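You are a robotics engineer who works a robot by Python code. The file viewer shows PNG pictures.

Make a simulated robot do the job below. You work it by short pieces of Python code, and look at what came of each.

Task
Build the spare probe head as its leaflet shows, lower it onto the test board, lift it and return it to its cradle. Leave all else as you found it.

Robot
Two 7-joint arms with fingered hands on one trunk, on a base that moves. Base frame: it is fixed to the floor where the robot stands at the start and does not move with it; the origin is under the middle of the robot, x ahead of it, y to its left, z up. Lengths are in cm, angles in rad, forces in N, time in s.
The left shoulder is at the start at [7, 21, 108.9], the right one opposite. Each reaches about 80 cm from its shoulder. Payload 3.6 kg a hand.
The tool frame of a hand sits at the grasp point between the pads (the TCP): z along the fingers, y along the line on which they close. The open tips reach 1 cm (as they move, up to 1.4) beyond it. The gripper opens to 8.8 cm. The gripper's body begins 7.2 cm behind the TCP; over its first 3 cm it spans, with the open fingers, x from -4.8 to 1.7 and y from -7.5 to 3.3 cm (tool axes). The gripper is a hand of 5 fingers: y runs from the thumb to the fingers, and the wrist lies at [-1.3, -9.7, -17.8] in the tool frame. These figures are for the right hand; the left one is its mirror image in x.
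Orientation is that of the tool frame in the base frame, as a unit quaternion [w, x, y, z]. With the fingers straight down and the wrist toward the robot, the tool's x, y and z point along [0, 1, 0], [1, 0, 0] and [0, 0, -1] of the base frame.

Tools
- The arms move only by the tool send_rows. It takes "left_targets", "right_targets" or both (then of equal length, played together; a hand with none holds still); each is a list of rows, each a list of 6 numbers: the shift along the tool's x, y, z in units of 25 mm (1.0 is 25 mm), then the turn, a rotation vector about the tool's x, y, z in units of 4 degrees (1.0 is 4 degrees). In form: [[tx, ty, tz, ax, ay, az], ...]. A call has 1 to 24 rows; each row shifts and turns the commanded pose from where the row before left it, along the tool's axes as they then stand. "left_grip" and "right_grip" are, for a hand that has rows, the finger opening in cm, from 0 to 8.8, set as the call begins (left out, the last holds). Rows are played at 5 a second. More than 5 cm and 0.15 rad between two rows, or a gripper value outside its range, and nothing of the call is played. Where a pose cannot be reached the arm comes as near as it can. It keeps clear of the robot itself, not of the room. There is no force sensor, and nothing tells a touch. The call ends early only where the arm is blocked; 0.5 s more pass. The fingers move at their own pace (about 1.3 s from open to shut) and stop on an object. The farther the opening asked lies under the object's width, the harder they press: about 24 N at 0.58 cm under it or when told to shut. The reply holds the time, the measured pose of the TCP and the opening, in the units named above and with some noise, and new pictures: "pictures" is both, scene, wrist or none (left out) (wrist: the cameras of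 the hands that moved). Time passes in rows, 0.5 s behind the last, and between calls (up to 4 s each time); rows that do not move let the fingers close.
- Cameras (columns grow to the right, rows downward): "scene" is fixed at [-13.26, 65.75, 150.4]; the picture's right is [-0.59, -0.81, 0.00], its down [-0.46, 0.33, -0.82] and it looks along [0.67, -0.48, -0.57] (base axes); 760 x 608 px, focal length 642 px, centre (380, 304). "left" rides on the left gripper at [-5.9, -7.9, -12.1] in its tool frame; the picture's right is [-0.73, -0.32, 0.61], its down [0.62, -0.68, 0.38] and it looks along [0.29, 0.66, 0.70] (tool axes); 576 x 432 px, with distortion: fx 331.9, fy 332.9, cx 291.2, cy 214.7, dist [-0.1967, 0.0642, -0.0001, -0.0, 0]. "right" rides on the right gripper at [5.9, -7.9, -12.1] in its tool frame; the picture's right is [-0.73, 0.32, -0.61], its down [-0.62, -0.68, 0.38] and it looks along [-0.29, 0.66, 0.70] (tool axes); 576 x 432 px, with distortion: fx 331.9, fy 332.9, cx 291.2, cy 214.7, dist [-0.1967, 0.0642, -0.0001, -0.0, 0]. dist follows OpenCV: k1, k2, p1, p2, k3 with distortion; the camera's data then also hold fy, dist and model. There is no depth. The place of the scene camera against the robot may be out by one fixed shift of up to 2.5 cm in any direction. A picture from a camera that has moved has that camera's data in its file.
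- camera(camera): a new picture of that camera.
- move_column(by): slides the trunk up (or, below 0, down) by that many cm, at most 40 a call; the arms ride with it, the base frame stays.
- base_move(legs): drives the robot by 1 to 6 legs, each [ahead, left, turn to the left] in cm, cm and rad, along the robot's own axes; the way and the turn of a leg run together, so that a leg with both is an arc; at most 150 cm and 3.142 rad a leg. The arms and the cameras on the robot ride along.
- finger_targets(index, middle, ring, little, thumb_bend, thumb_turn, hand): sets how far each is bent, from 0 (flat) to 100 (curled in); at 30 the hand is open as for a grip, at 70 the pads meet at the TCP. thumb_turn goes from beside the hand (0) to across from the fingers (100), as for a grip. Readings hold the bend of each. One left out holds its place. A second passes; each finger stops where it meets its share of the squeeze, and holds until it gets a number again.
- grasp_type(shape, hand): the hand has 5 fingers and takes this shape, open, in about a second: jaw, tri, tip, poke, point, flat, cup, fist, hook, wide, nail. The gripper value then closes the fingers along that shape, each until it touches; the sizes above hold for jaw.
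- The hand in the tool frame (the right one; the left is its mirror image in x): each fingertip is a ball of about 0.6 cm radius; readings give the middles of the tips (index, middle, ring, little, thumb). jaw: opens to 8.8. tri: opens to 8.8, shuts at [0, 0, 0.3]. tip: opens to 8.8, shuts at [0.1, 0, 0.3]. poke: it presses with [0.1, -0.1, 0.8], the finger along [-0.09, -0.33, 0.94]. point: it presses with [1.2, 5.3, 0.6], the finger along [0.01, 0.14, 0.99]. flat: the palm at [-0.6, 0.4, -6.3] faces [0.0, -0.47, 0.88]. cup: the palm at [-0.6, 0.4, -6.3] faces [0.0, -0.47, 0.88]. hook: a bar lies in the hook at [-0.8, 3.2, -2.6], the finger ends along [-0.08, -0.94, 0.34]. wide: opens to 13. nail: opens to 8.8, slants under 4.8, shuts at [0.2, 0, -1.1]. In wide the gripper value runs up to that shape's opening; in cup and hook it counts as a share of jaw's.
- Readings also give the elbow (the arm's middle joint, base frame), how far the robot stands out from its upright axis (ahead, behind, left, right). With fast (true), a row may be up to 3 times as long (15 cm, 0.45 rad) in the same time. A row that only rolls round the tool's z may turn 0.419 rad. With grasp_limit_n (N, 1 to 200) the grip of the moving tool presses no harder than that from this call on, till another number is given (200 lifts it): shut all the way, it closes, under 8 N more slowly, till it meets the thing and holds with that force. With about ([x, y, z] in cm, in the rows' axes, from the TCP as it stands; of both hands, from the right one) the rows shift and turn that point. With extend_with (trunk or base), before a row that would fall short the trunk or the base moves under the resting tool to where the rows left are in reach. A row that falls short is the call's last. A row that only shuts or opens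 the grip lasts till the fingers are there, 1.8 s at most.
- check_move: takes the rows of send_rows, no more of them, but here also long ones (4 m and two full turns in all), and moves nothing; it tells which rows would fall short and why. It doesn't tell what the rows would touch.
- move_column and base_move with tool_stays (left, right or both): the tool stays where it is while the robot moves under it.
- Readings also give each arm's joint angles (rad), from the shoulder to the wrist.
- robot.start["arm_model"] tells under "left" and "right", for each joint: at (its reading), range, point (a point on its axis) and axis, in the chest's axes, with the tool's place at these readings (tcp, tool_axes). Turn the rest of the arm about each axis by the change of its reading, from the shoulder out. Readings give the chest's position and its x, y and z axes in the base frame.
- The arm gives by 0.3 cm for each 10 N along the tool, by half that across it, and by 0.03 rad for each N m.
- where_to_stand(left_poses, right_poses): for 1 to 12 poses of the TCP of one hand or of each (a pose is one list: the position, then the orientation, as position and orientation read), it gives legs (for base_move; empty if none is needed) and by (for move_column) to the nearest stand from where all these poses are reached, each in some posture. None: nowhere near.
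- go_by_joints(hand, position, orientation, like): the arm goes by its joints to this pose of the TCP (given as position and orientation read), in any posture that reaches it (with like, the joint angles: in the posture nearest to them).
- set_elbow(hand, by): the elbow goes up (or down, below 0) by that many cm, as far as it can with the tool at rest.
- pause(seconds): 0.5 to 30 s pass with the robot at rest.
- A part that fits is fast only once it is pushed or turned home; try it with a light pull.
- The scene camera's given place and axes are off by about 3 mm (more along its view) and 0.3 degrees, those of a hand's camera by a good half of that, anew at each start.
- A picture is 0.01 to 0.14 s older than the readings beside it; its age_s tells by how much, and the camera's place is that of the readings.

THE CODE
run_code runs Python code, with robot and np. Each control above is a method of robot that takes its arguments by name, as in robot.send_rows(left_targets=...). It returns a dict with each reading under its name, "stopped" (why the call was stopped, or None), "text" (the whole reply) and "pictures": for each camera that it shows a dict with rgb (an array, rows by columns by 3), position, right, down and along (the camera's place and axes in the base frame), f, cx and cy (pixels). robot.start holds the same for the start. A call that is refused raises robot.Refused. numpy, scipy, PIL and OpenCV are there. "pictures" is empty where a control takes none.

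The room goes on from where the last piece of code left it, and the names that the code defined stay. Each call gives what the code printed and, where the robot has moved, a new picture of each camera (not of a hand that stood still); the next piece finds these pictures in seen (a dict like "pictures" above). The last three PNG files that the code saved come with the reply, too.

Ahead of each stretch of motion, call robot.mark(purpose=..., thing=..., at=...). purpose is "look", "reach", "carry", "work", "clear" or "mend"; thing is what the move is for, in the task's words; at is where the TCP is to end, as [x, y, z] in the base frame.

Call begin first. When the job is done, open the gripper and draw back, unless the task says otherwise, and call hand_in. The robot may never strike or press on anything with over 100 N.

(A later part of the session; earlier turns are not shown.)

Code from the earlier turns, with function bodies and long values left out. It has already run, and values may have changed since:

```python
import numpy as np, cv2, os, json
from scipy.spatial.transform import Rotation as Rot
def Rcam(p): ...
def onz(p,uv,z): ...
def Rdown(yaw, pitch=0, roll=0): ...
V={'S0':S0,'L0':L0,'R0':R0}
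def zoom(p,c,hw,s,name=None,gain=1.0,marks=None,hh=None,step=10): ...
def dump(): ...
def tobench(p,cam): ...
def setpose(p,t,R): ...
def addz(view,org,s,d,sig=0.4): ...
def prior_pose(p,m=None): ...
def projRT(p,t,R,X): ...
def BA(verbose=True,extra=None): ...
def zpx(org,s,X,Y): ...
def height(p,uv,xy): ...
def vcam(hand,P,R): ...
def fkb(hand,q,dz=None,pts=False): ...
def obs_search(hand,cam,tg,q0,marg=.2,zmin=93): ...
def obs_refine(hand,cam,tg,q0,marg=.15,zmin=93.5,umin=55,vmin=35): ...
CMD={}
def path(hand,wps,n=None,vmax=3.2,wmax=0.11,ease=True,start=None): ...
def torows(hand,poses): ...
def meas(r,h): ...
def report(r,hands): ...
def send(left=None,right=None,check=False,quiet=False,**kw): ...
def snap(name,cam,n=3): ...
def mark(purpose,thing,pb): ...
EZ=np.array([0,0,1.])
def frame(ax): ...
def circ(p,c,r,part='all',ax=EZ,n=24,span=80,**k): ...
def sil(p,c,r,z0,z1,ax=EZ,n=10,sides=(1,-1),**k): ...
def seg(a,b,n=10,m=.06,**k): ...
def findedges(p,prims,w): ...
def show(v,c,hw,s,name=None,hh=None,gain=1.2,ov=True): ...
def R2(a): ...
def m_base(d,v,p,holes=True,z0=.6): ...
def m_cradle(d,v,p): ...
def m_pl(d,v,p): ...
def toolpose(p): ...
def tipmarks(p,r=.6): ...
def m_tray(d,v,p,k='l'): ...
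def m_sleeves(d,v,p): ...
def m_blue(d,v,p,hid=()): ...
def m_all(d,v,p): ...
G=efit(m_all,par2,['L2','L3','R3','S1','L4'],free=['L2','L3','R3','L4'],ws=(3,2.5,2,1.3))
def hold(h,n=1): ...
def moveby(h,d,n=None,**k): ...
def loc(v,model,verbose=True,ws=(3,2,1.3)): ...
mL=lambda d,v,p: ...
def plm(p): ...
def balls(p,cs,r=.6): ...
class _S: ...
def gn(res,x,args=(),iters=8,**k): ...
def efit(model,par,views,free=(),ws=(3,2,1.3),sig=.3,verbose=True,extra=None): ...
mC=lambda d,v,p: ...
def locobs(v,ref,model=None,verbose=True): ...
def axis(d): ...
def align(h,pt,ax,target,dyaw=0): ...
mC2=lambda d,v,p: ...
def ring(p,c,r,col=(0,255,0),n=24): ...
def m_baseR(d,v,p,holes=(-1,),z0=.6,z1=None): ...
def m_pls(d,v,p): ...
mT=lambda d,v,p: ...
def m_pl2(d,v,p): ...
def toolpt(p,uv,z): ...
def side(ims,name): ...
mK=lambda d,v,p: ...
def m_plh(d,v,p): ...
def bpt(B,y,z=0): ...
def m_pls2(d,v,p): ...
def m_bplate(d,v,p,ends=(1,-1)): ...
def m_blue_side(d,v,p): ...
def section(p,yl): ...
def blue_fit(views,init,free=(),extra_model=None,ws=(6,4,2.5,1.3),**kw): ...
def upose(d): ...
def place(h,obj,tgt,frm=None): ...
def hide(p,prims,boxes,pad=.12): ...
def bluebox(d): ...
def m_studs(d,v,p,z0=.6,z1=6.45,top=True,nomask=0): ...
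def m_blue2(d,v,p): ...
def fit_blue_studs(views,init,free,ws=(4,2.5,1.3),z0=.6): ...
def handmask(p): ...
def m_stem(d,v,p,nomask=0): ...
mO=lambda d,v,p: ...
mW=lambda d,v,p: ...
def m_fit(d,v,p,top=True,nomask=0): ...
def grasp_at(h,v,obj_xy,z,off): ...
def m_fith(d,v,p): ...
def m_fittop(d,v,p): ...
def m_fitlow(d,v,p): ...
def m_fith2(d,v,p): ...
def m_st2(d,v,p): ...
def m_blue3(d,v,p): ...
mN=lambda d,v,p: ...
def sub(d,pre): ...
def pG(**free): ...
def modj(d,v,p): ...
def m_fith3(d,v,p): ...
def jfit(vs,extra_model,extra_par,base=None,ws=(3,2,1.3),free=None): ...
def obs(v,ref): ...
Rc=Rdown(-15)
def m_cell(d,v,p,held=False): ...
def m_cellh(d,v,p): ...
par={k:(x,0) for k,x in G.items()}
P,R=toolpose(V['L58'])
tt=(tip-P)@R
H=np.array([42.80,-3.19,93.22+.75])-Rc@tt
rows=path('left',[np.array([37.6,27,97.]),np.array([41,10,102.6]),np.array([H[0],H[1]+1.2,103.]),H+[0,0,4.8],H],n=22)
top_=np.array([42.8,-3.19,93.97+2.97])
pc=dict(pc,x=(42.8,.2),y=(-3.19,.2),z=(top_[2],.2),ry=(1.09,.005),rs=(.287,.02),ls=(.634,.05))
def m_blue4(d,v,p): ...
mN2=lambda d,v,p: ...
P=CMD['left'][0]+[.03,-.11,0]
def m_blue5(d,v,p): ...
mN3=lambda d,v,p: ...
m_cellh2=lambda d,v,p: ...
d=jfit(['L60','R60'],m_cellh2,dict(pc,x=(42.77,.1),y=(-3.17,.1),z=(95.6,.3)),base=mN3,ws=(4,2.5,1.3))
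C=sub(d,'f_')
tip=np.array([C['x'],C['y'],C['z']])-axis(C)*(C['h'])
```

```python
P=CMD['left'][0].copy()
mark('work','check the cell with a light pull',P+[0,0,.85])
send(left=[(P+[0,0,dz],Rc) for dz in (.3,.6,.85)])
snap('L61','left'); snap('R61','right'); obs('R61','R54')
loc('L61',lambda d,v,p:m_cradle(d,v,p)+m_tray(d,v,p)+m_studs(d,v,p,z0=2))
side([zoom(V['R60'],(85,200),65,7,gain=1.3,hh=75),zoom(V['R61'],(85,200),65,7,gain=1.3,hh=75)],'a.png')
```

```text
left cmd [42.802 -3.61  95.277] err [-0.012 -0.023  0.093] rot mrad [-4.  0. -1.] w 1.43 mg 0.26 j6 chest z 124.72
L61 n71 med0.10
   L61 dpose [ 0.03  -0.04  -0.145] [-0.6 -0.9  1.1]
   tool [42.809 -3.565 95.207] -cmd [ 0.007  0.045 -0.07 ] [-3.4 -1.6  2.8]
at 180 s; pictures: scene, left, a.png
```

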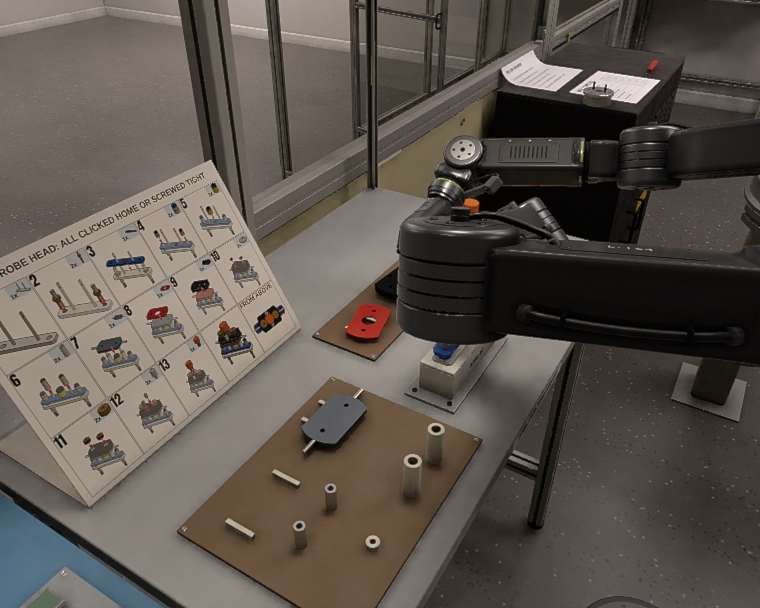

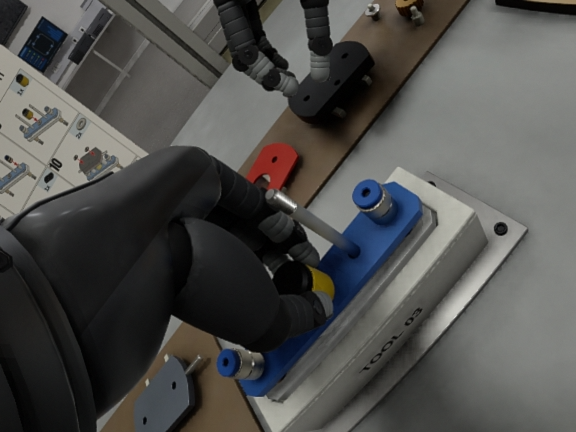

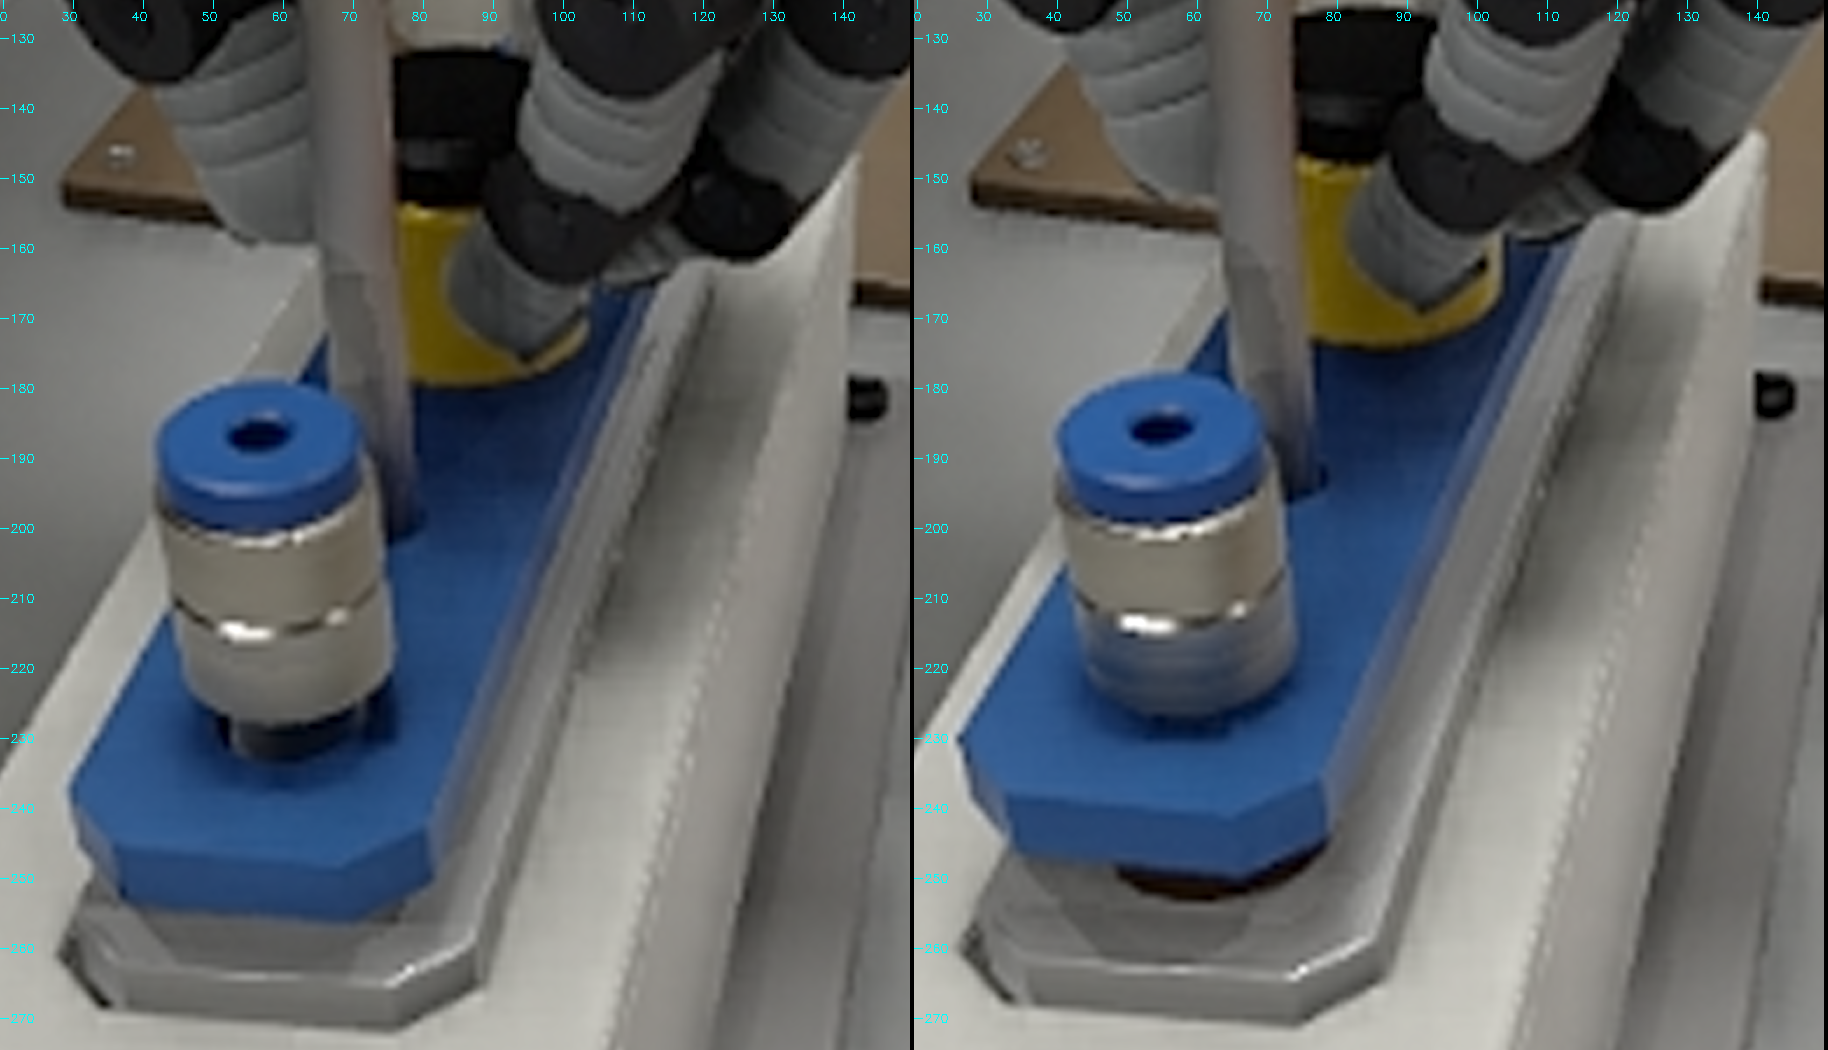

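```python
P=CMD['left'][0].copy()
mark('work','set the cell and blue plate back down',P+[0,0,-.55])
send(left=[(P+[0,0,dz],Rc) for dz in (-.3,-.55)],quiet=True)
Rs=Rdown(-28); spA=np.array([43.94,28.68,90.05])
H=np.r_[spA[:2],91.7]-Rs@[.15,0,0]
mark('reach','first spacer',H)
P=CMD['left'][0].copy()+[0,.15,0]
rows=[(P,Rc)]+[(P+[0,0,.7],Rc)]+path('left',[P+[0,0,4.5],P+[0,1.0,7.1],(np.array([43.2,8,101.5]),Rdown(-19)),(np.array([43.8,25,95.5]),Rs),(H,Rs)],start=(P+[0,0,.7],Rc),n=20)
print(np.array([r[0] for r in rows])); send(left=rows,check=True)
send(left=rows,left_grip=2.8)
snap('L62','left'); snap('S62','scene'); snap('R62','right'); obs('R62','R54')
loc('L62',mW)
side([show('L62',spA,50,8),show('S62',spA,40,8),show('R62',spA,40,8)],'a.png')
```

```text
[[ 42.802  -3.46   94.727]
 [ 42.802  -3.46   95.427]
 [ 42.802  -3.46   96.524]
 [ 42.802  -3.46   97.893]
 [ 42.802  -3.445  99.504]
 [ 42.802  -2.785 101.578]
 [ 42.816  -1.591 101.82 ]
 [ 42.883   0.401 101.78 ]
 [ 42.992   3.014 101.706]
 [ 43.115   5.873 101.601]
 [ 43.219   8.513 101.466]
 [ 43.315  11.051 101.135]
 [ 43.413  13.618 100.557]
 [ 43.51   16.137  99.782]
 [ 43.599  18.534  98.866]
 [ 43.676  20.746  97.869]
 [ 43.739  22.721  96.849]
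 [ 43.786  24.428  95.858]
 [ 43.819  25.844  94.855]
 [ 43.843  26.979  93.686]
 [ 43.859  27.874  92.582]
 [ 43.87   28.548  91.7  ]]
every row is in reach
left fingertips at the last pose, as now bent (base frame): [[30.6, 42.6, 91.4], [31.0, 43.9, 91.4], [30.4, 45.4, 91.6], [30.8, 46.7, 92.7], [28.2, 43.2, 91.5]]
left cmd [43.87  28.548 91.7  ] err [-0.089  0.021  0.08 ] rot mrad [-5. -4. -2.] w 2.75 mg 0.40 j3 chest z 125.01
L62 n44 med0.17
   L62 dpose [ 0.113  0.049 -0.023] [-0.6  2.4 -1.1]
   tool [43.821 28.682 91.702] -cmd [-0.049  0.134  0.002] [-7.9 -0.7 -1.2]
at 186 s; pictures: scene, left, a.png
```

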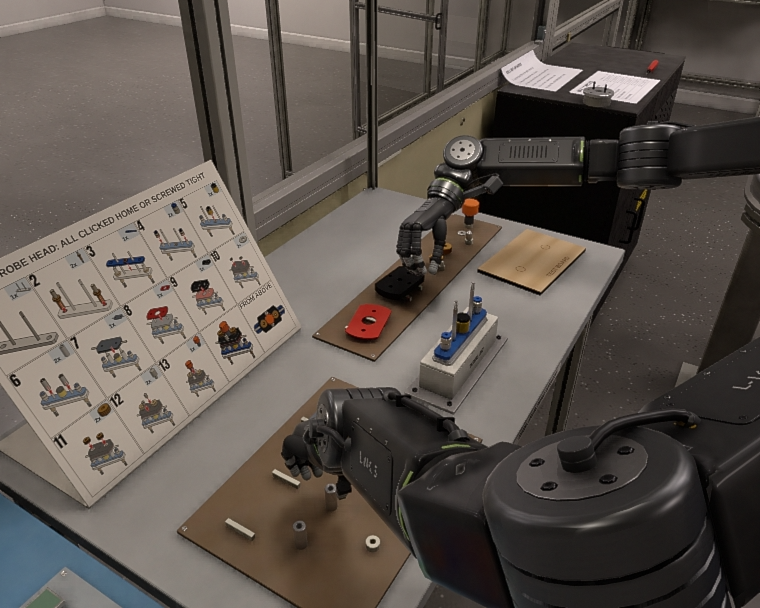

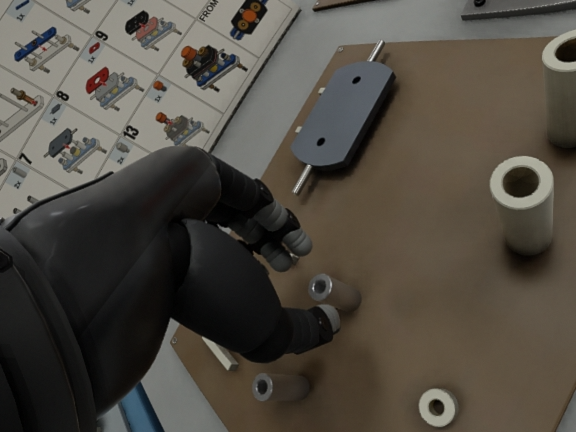

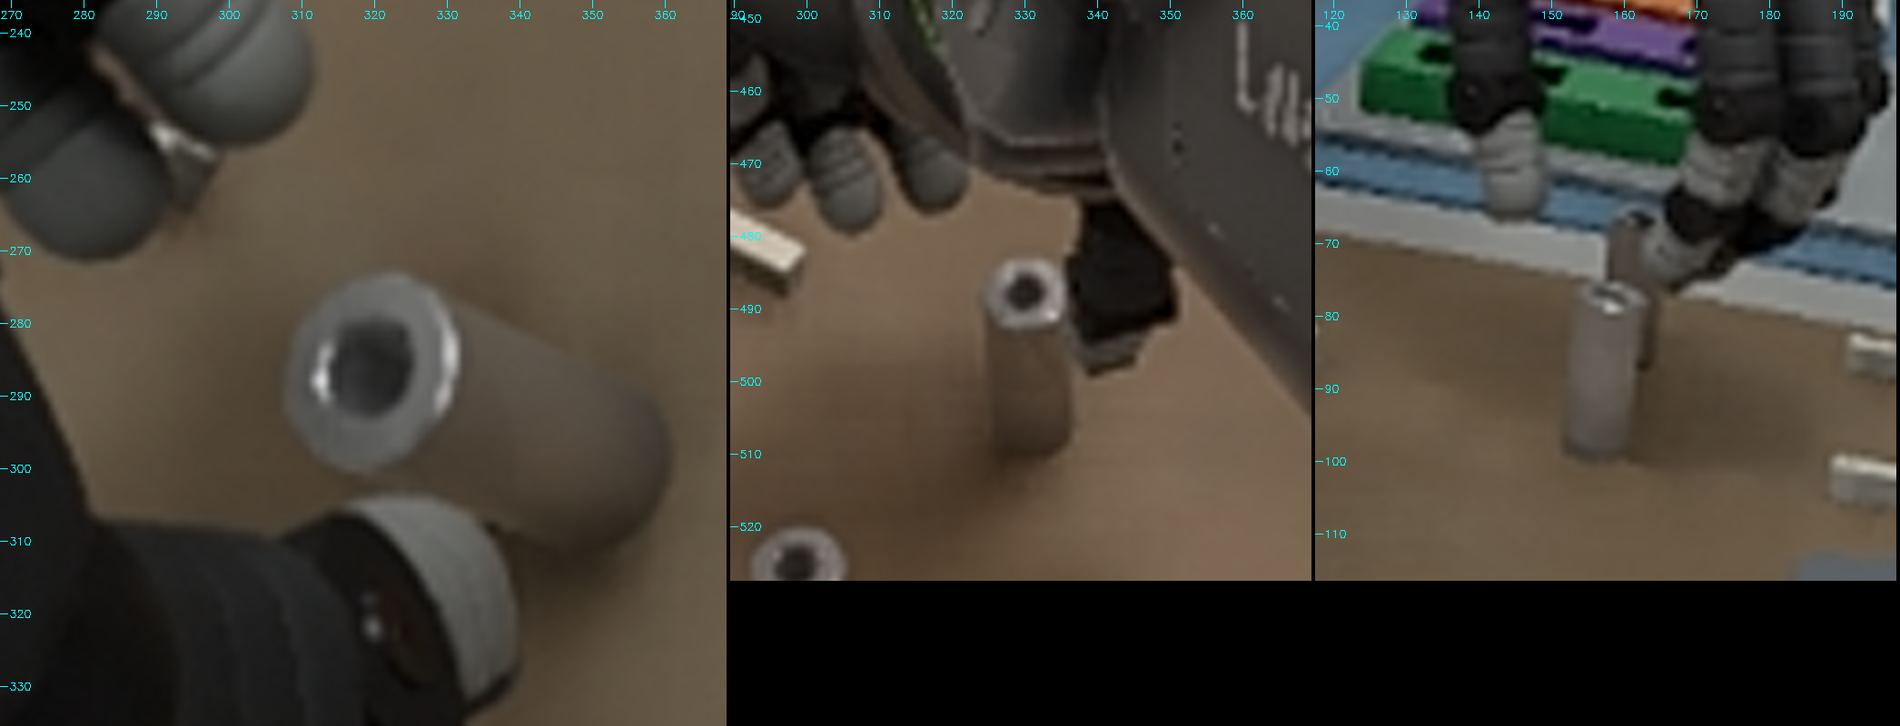

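```python
def m_sp(d,v,p,bottom=True):
    c=np.array([d['x'],d['y'],d['z']]); a=axis(d); k=dict(nomask=1)
    o=[circ(p,c-a*.03,d['r']-.02,'back',ax=a,n=12,span=85,**k),sil(p,c,d['r'],-d['h']+.2,-.2,ax=a,n=8,**k),circ(p,c-a*(d['h']-.02),d['r']-.02,'front',ax=a,n=9,span=70,**k)]
    if p['cam']!='right': o+=[circ(p,c-a*.02,d['ri'],ax=a,n=12,**k),circ(p,c-a*.04,d['r'],'front',ax=a,n=8,span=70,**k)]
    return o
loc('R62',mN3,False)
ps={'x':(43.94,.2),'y':(28.68,.2),'z':(90.05,.2),'tx':(0,0),'ty':(0,0),'r':(.66,.05),'ri':(.33,.05),'h':(3.5,.2)}
par={k:(x,0) for k,x in G.items()}; par.update({'f_'+k:v for k,v in ps.items()}); par.update(g_x=(43.9,.2),g_y=(34.68,.2))
def mod(d,v,p):
    f=sub(d,'f_'); o=m_sp(f,v,p)
    if p['cam']!='right': o+=m_sp(dict(f,**sub(d,'g_')),v,p)
    return (mW(d,v,p) if p['cam']=='left' else [])+o
d=efit(mod,par,['L62','S62','R62'],free=['L62'],ws=(4,2.5,1.3)); SP=sub(d,'f_'); spB=np.array([d['g_x'],d['g_y'],SP['z']])
P,R=toolpose(V['L62']); print(P,(np.array([SP['x'],SP['y'],SP['z']])-P)@R)
side([show('L62',spA-[0,0,1.5],40,9),show('S62',spA-[0,0,1.5],22,14),show('R62',spA-[0,0,1.5],22,14)],'a.png')
```

```text
L62 n151 med0.22 | S62 n112 med0.17 | R62 n36 med0.24
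  f_x=43.954(7) f_y=28.704(9) f_z=90.047(11) f_r=0.701(2) f_ri=0.352(4) f_h=3.391(12) g_x=43.900(8) g_y=34.686(8)
   L62 dpose [ 0.12   0.043 -0.01 ] [-0.3  2.6 -1.3]
[43.825 28.677 91.713] [0.095 0.095 1.665]
at 186 s; pictures: a.png
```

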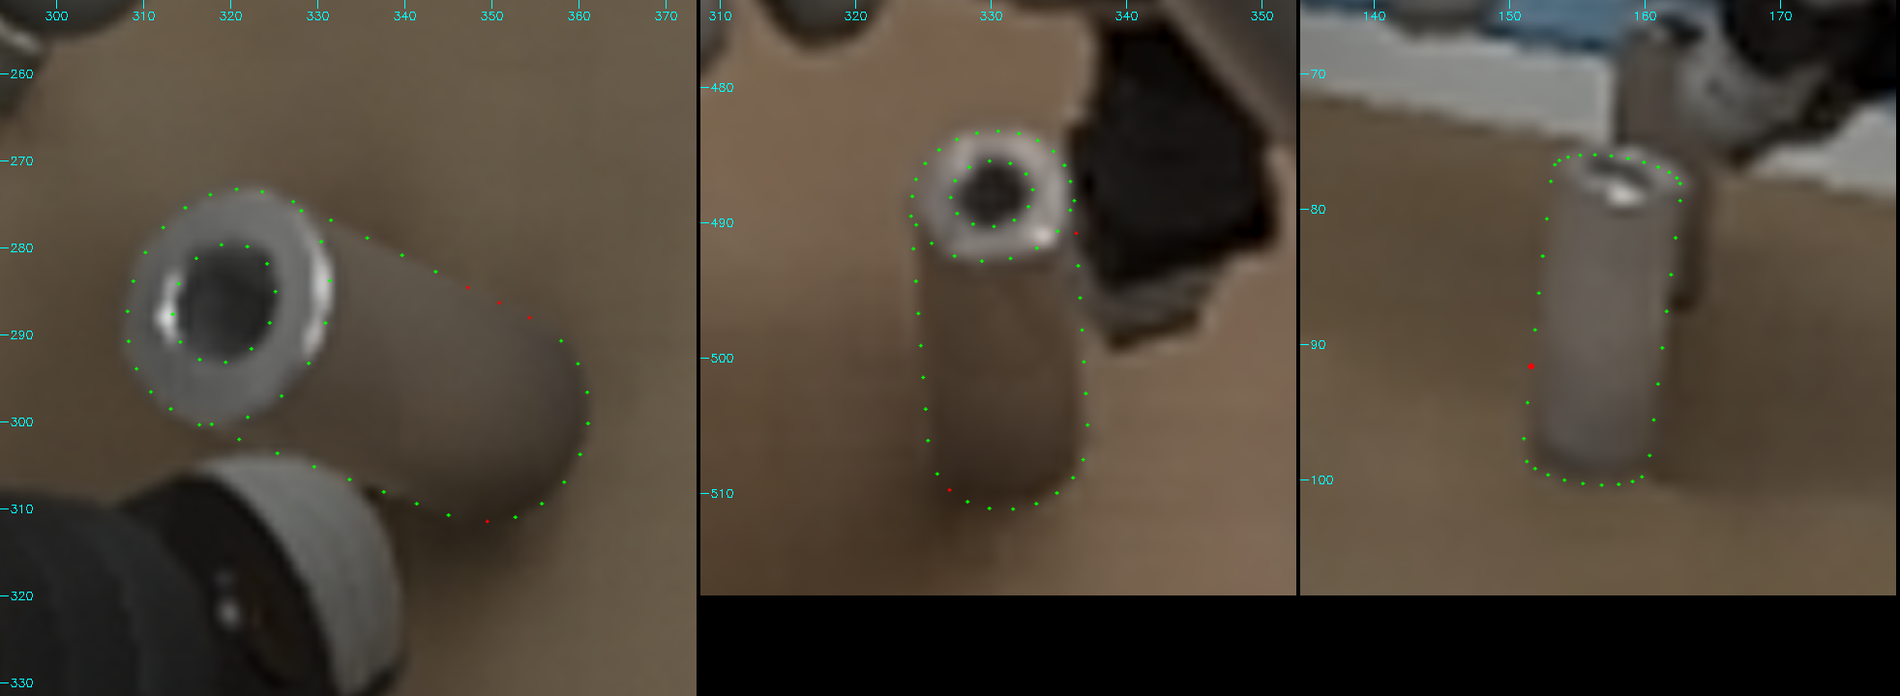

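```python
G.update(bx=42.815,by=-3.215,ba=.008,ux=42.775,uy=-3.168,ua=.005)
Pg=CMD['left'][0]+Rs@[-.06,.09,0]; Pg[2]=89.55
mark('reach','first spacer',Pg)
send(left=path('left',[Pg],n=4),left_grip=2.3)
send(left=hold('left',3),left_grip=.7,grasp_limit_n=9)
stR=bpt(G,-2.8,7.97); stL=bpt(G,2.8,7.97); print(stR,stL)
H=stR+[0,0,.55+2.9]-Rs@[.27,0,0]
mark('carry','first spacer onto the right stud',H)
rows=path('left',[Pg+[0,0,2.5],np.array([43.6,22,98.5]),np.array([43.0,6,104.]),H+[0,1.5,.6],H],n=20)
send(left=rows)
snap('L63','left'); snap('R63','right'); snap('S63','scene'); obs('R63','R54')
side([show('L63',stR+[0,0,1.5],60,7),show('R63',stR+[0,0,1.5],50,8)],'a.png')
```

```text
left cmd [43.921 28.452 89.55 ] err [-0.004 -0.102 -0.01 ] rot mrad [-5. -4. -2.] w 2.25 mg 0.42 j3 chest z 125.01
left cmd [43.921 28.452 89.55 ] err [-0.008 -0.112 -0.01 ] rot mrad [-5. -4. -2.] w 0.92 mg 0.42 j3 chest z 125.01
[42.837 -6.015 99.8  ] [42.793 -0.415 99.8  ]
left cmd [ 42.711  -6.253 103.25 ] err [-0.104  0.151  0.1  ] rot mrad [-2. -5. -2.] w 0.55 mg 0.36 j6 chest z 124.91
at 194 s; pictures: scene, left, a.png
```

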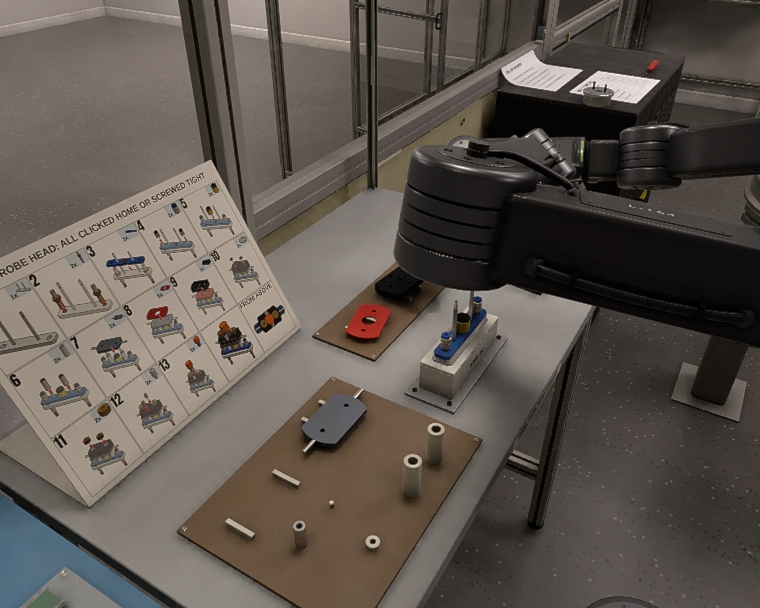

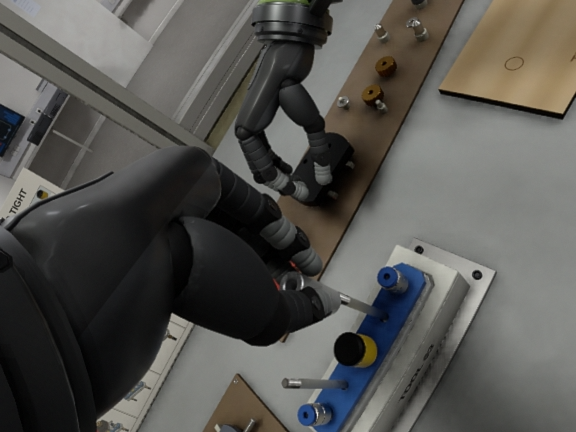

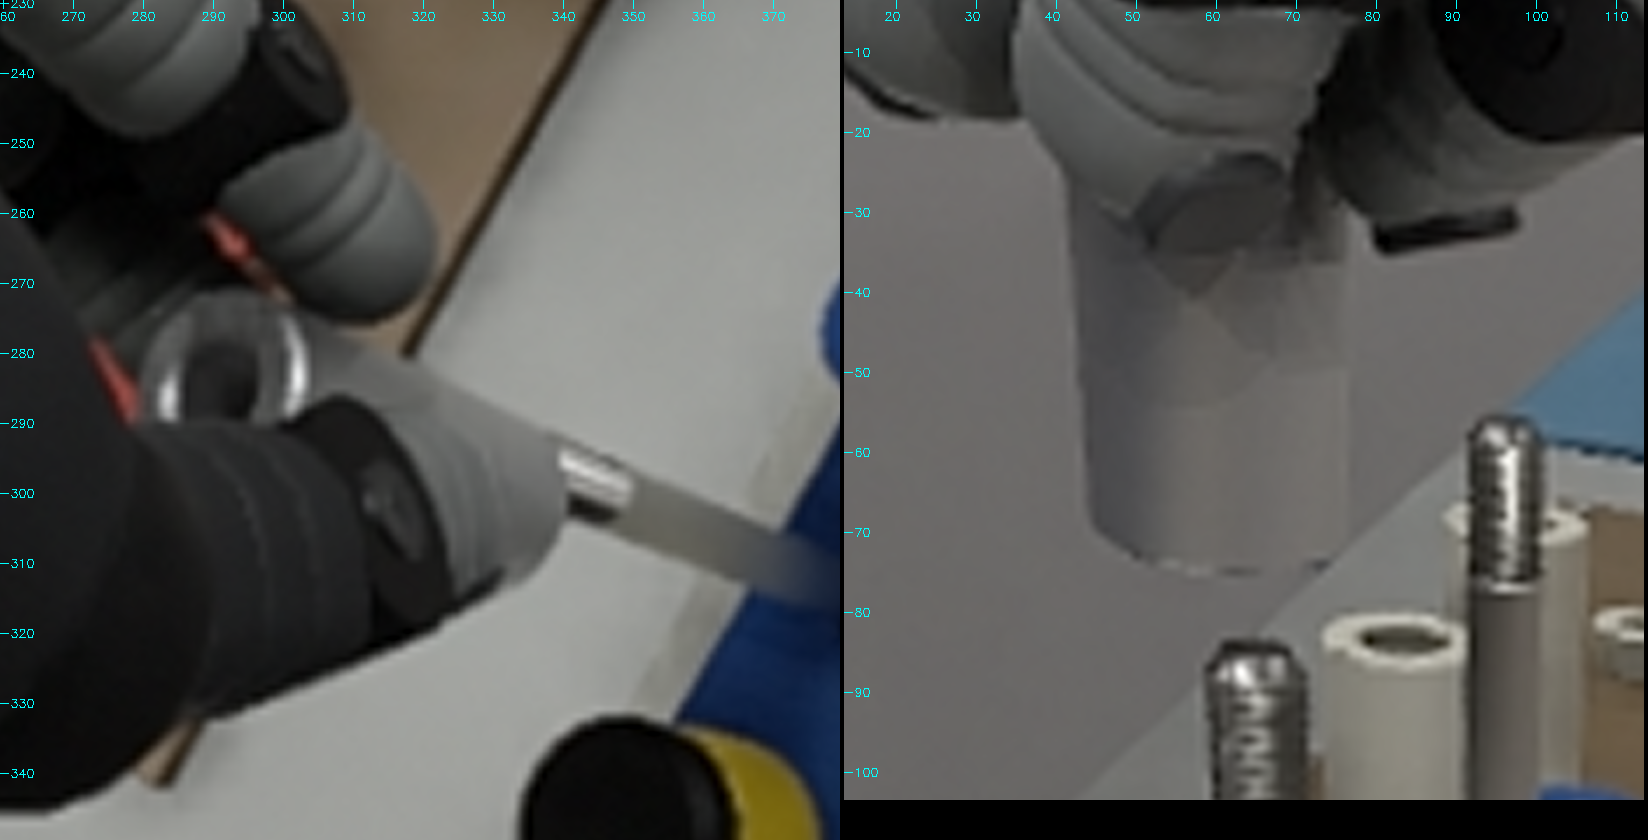

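```python
def m_sph(d,v,p):
    c=np.array([d['x'],d['y'],d['z']]); a=axis(d); k=dict(nomask=1)
    if p['cam']=='left':
        return [circ(p,c-a*.03,d['r']-.02,(100,200),ax=a,n=8,**k),sil(p,c,d['r'],-d['h']+.2,-1.1,ax=a,n=10,sides=(1,),**k),circ(p,c-a*(d['h']-.02),d['r']-.02,(-40,60),ax=a,n=10,**k),circ(p,c-a*.02,d['ri'],(0,130),ax=a,n=7,**k)]
    return [sil(p,c,d['r'],-d['h']+.2,-1.7,ax=a,n=10,gmin=1.2,**k),circ(p,c-a*(d['h']-.02),d['r']-.02,'front',ax=a,n=14,span=70,gmin=1.2,**k)]
def m_cellS(d,v,p):
    c=np.array([d['ux'],d['uy'],95.56]); k=dict(wt=.6)
    return [circ(p,c-EZ*.06,1.017,'back',n=10,span=70,**k)]
def obs(v,ref,sp=.1,sr=.0015):
    V[v]['prior']=(V[ref]['position'].copy(),Rcam(V[ref])); setpose(V[v],*V[v]['prior']); V[v]['sp']=sp; V[v]['sr']=sr
obs('R63','R54'); loc('R63',mN3,ws=(4,2.5,1.3)); loc('L63',mN3,ws=(4,2.5,1.3))
ps={'x':(42.80,.2),'y':(-5.9,.2),'z':(103.75,.2),'tx':(0,.04),'ty':(0,.04),'r':(.701,.005),'ri':(.35,.01),'h':(3.39,.01)}
d=jfit(['L63','R63'],m_sph,ps,base=mN3,ws=(5,3,2,1.3)); C=sub(d,'f_')
bot=np.array([C['x'],C['y'],C['z']])-axis(C)*C['h']; print(bot,bpt(d,-2.8,7.97),toolpose(V['L63'])[0])
side([show('L63',stR+[0,0,1.5],60,7),show('R63',stR+[0,0,1.0],50,8)],'a.png')
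```

```text
R63 n192 med0.22
   R63 dpose [ 0.039 -0.029 -0.008] [-0.   1.4 -0.2]
   tool [ 53.814 -12.677  95.139] -cmd [-0.275  0.028  0.126] [-2.8  1.7  0.4]
L63 n152 med0.18
   L63 dpose [0.007 0.051 0.   ] [-1.2  1.  -0.4]
   tool [ 42.645  -6.179 103.238] -cmd [-0.065  0.074 -0.012] [-6.8 -1.8 -1.7]
L63 n181 med0.18 | R63 n229 med0.21
  bx=42.818(10) by=-3.207(12) ba=0.008(1) ux=42.745(7) uy=-3.186(12) ua=-0.000(1) bp=-0.003(2) br=0.003(2) f_x=42.708(19) f_y=-5.914(21) f_z=103.780(13) f_tx=0.060(5) f_ty=-0.086(5) f_r=0.699(3) f_ri=0.353(9) f_h=3.397(9)
   L63 dpose [-0.017  0.038 -0.027] [-0.7  0.3 -0.5]
   R63 dpose [ 0.014 -0.029  0.   ] [ 0.   0.5 -0.2]
[ 42.504  -5.622 100.402] [42.841 -6.007 99.8  ] [ 42.631  -6.189 103.219]
at 194 s; pictures: a.png
```

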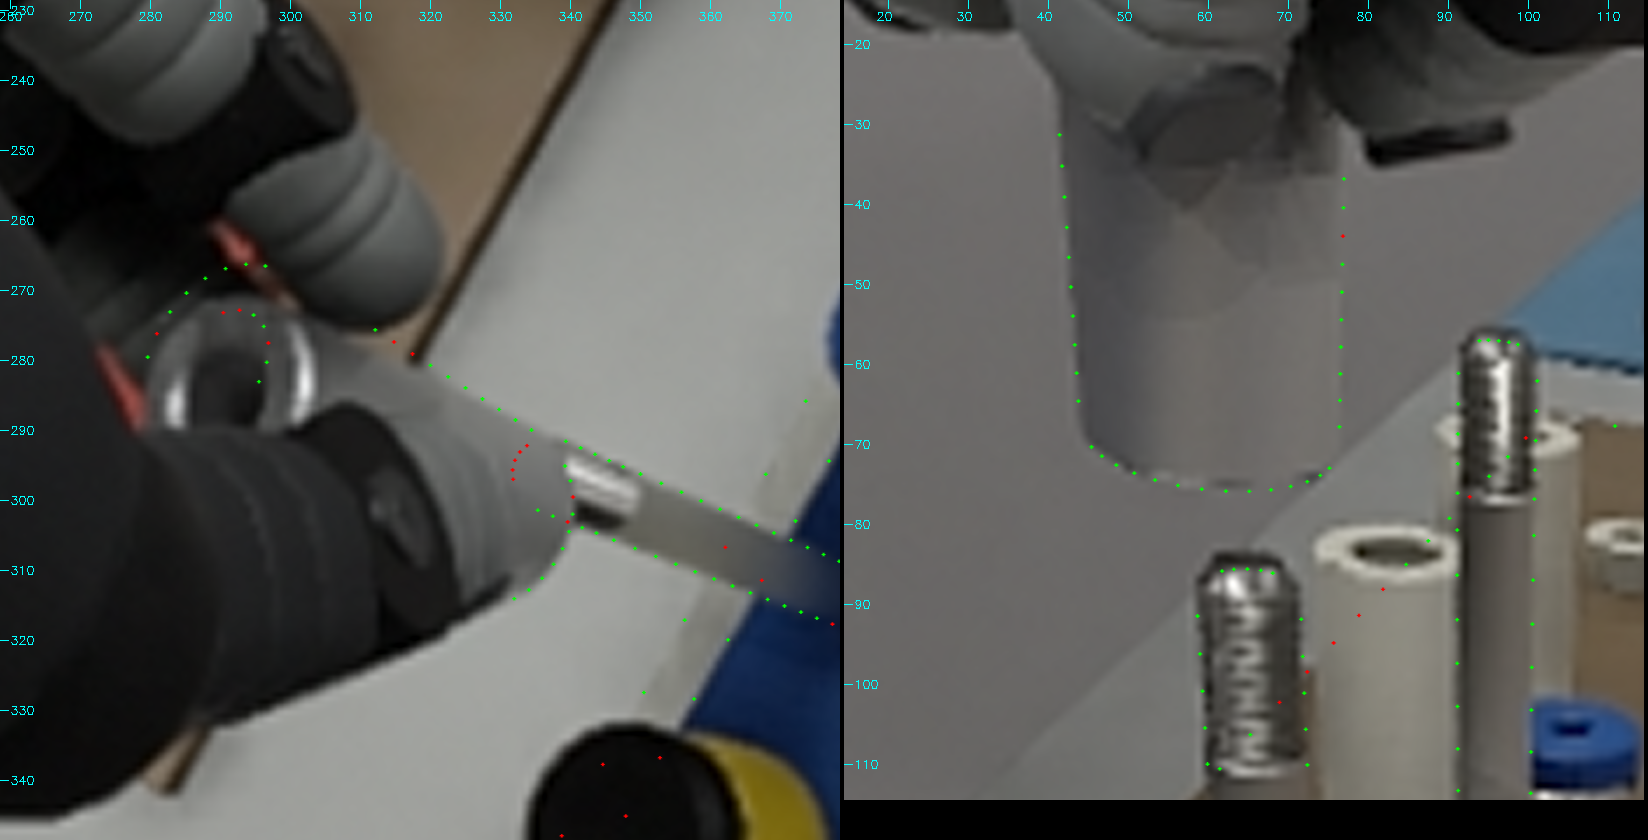

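```python
t0=onz(V['L63'],(291.2,285.3),103.78)[0]; print(t0); a0=(t0-bot)/3.39
ps={'x':(t0[0],.1),'y':(t0[1],.1),'z':(103.78,.1),'tx':(a0[0],.04),'ty':(a0[1],.04),'r':(.701,.005),'ri':(.35,.01),'h':(3.39,.01)}
d=jfit(['L63','R63'],m_sph,ps,base=mN3,ws=(2.5,2,1.3)); C=sub(d,'f_')
bot=np.array([C['x'],C['y'],C['z']])-axis(C)*C['h']; print(bot,bpt(d,-2.8,7.97),toolpose(V['L63'])[0])
side([show('L63',(310,290),45,10),show('R63',stR+[0,0,1.0],50,8)],'a.png')
```

```text
[ 42.505  -5.742 103.78 ]
L63 n187 med0.16 | R63 n229 med0.21
  bx=42.817(10) by=-3.208(12) ba=0.008(1) ux=42.744(7) uy=-3.185(12) ua=-0.000(1) bp=-0.003(2) br=0.003(2) f_x=42.585(17) f_y=-5.719(20) f_z=103.764(13) f_tx=0.016(4) f_ty=-0.018(4) f_r=0.698(3) f_ri=0.350(7) f_h=3.390(9)
   L63 dpose [-0.019  0.034 -0.027] [-0.6  0.2 -0.4]
   R63 dpose [ 0.012 -0.028  0.002] [-0.   0.3 -0.1]
[ 42.531  -5.658 100.374] [42.84  -6.008 99.8  ] [ 42.629  -6.191 103.22 ]
at 194 s; pictures: a.png
```

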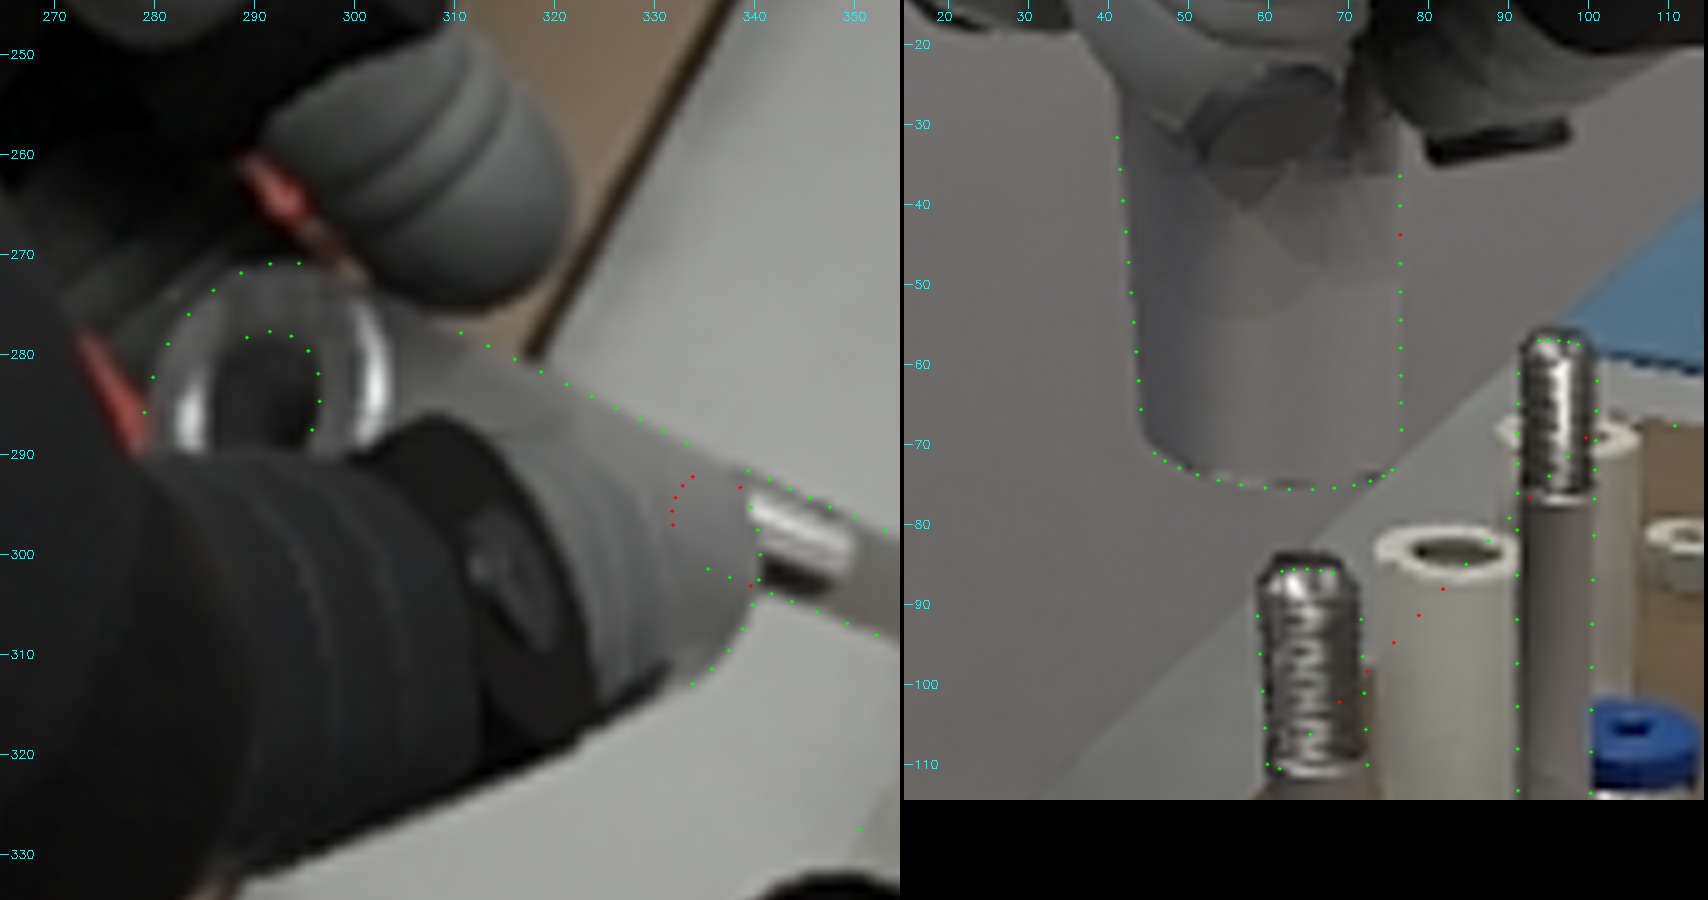

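```python
def studtip(d,s): return np.array([d['bx'],d['by'],d['bz']])+Rot.from_euler('ZYX',[d['ba'],d.get('bp',0),d.get('br',0)]).as_matrix()@[0,s*2.8,7.97]
tg=studtip(d,-1)+[0.03,0,.22]
T=align('left',bot,axis(C),tg); print(T[0])
mark('carry','first spacer onto the right stud',T[0]-[0,0,6.9])
send(left=path('left',[T],n=2,ease=False))
snap('L64','left'); snap('R64','right'); obs('R64','R63',.05)
ps.update(x=(tg[0],.1),y=(tg[1],.1),z=(tg[2]+3.39,.1),tx=(0,.02),ty=(0,.02))
loc('L64',mN3,False)
d=jfit(['L64','R64'],m_sph,ps,base=mN3,ws=(3,2,1.3)); C=sub(d,'f_')
bot=np.array([C['x'],C['y'],C['z']])-axis(C)*C['h']; print(bot,studtip(d,-1),toolpose(V['L64'])[0])
side([show('L64',(310,290),45,10),show('R64',stR+[0,0,1.0],50,8)],'a.png')
```

```text
[ 42.982  -6.575 102.9  ]
left cmd [ 42.982  -6.575 102.9  ] err [-0.08   0.036  0.09 ] rot mrad [-1.  5. -1.] w 0.55 mg 0.37 j6 chest z 124.91
L64 n175 med0.14 | R64 n231 med0.22
  bx=42.816(10) by=-3.209(12) ba=0.008(1) ux=42.743(7) uy=-3.204(13) ua=0.001(1) bp=-0.005(2) br=-0.002(2) f_x=42.797(18) f_y=-6.083(20) f_z=103.455(13) f_tx=-0.041(5) f_ty=-0.025(4) f_r=0.694(3) f_ri=0.360(8) f_h=3.378(10)
   L64 dpose [ 0.088 -0.003  0.026] [-2.2  1.4 -0.3]
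   R64 dpose [-0.002 -0.011 -0.03 ] [ 0.5 -0.1 -0.1]
[ 42.935  -5.998 100.081] [42.795 -5.993 99.806] [ 42.955  -6.5   103.019]
at 195 s; pictures: scene, left, a.png
```

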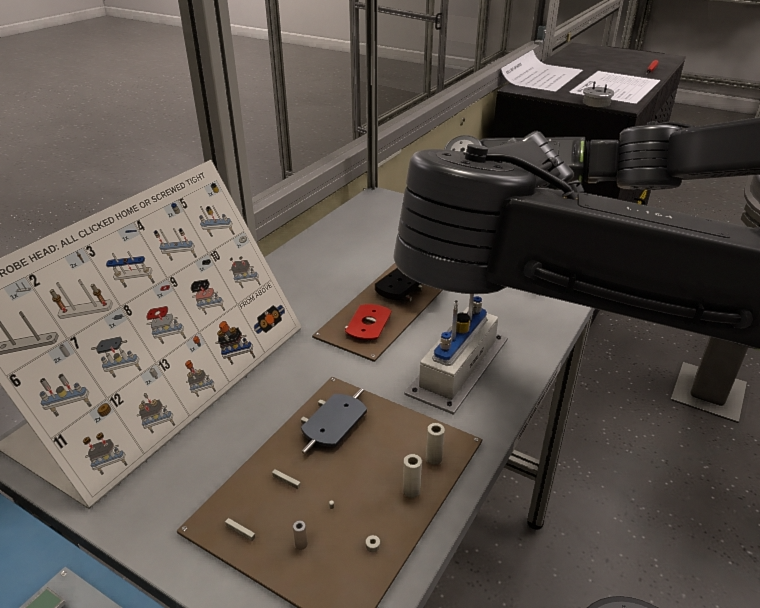

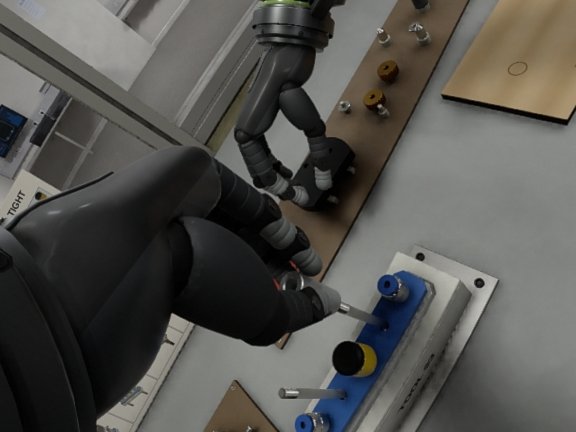

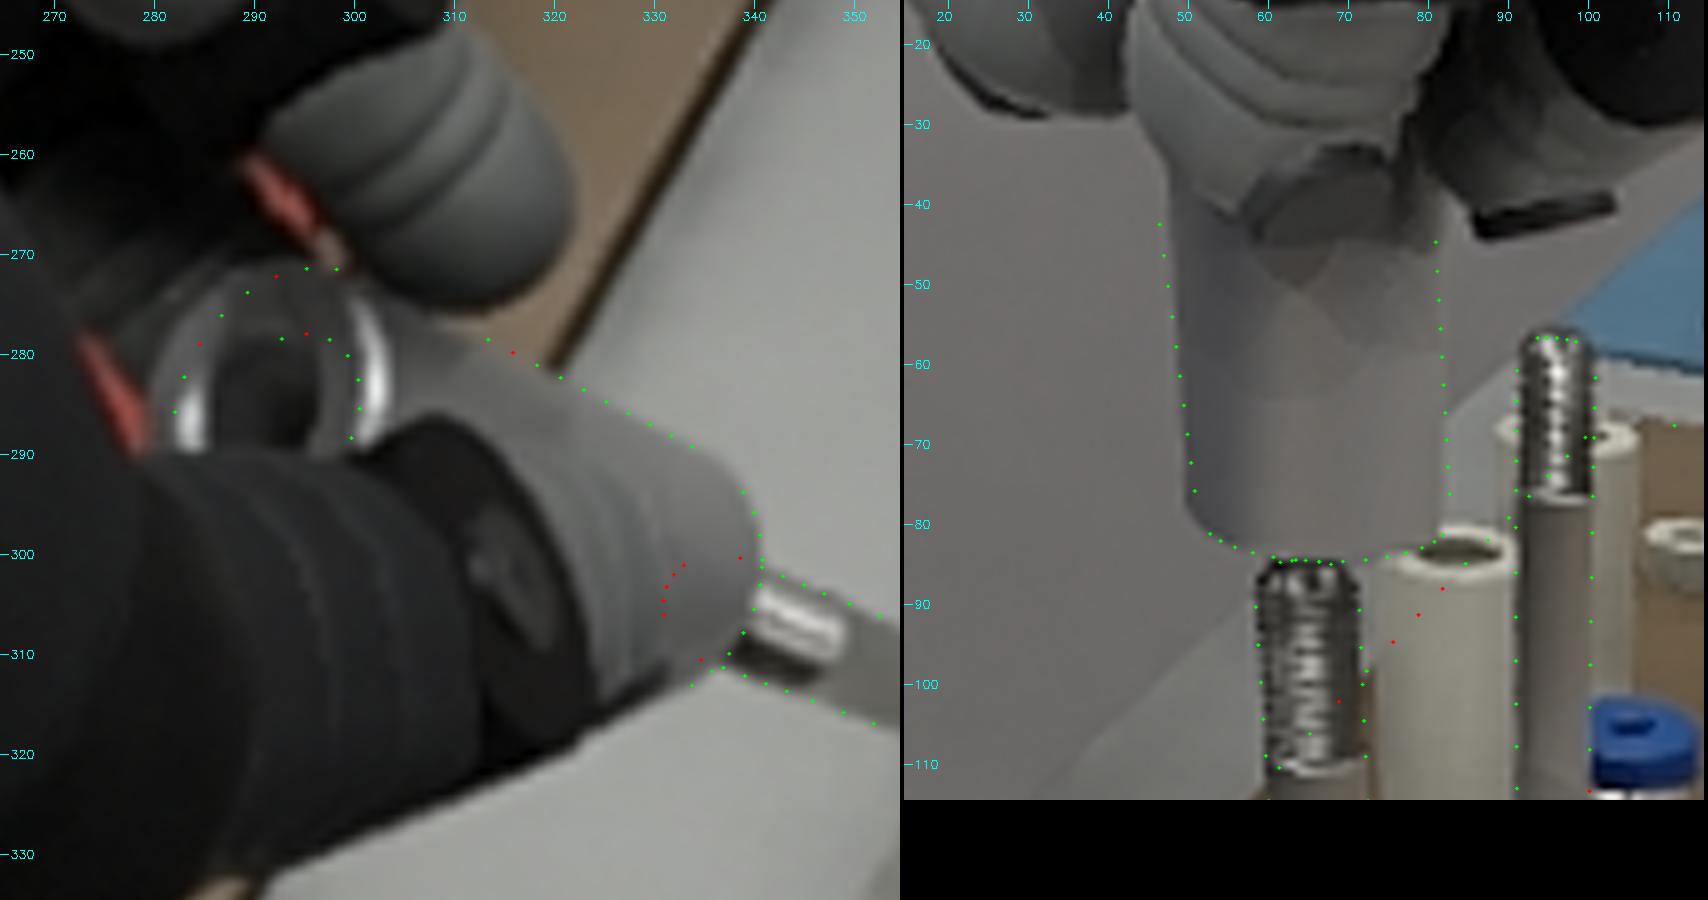

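```python
def carry_pt(v0,v1,c,a):
    P0,R0=toolpose(V[v0]); P1,R1=toolpose(V[v1]); Q=R1@R0.T; return P1+Q@(c-P0),Q@a
def pcyl(c,a,sp=.08,st=.015,**k): return dict(x=(c[0],sp),y=(c[1],sp),z=(c[2],sp),tx=(a[0]/a[2],st),ty=(a[1]/a[2],st),**k)
spk=dict(r=(.699,.003),ri=(.35,.005),h=(3.39,.005))
c0,a0=np.array([42.585,-5.719,103.764]),axis(dict(tx=.016,ty=-.018))
P0,R0=toolpose(V['L63']); SPH=((c0-P0)@R0,a0@R0); print(SPH)
c1,a1=carry_pt('L63','L64',c0,a0); print(c1,a1)
d=jfit(['L64','R64'],m_sph,pcyl(c1,a1,**spk),base=mN3,ws=(1.6,1.3)); C=sub(d,'f_')
bot=np.array([C['x'],C['y'],C['z']])-axis(C)*C['h']; print(bot,studtip(d,-1),toolpose(V['L64'])[0])
side([show('L64',(310,290),45,10),show('R64',stR+[0,0,1.0],50,8)],'a.png')
```

```text
(array([ 0.393, -0.258, -0.547]), array([-0.013,  0.028, -1.   ]))
[ 42.907  -6.02  103.556] [ 0.007 -0.003  1.   ]
L64 n179 med0.15 | R64 n231 med0.20
  bx=42.825(10) by=-3.223(12) ba=0.008(1) ux=42.744(7) uy=-3.185(14) ua=0.001(1) bp=-0.005(2) br=-0.002(2) f_x=42.937(16) f_y=-6.040(19) f_z=103.487(10) f_tx=0.011(4) f_ty=-0.005(4) f_r=0.698(2) f_ri=0.350(5) f_h=3.391(5)
   L64 dpose [ 0.085 -0.031 -0.029] [-1.5  0.5 -0.4]
   R64 dpose [ 0.006 -0.011 -0.019] [ 0.2  0.2 -0.2]
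[ 42.9    -6.025 100.096] [42.806 -6.008 99.805] [ 42.963  -6.519 102.973]
at 195 s; pictures: a.png
```

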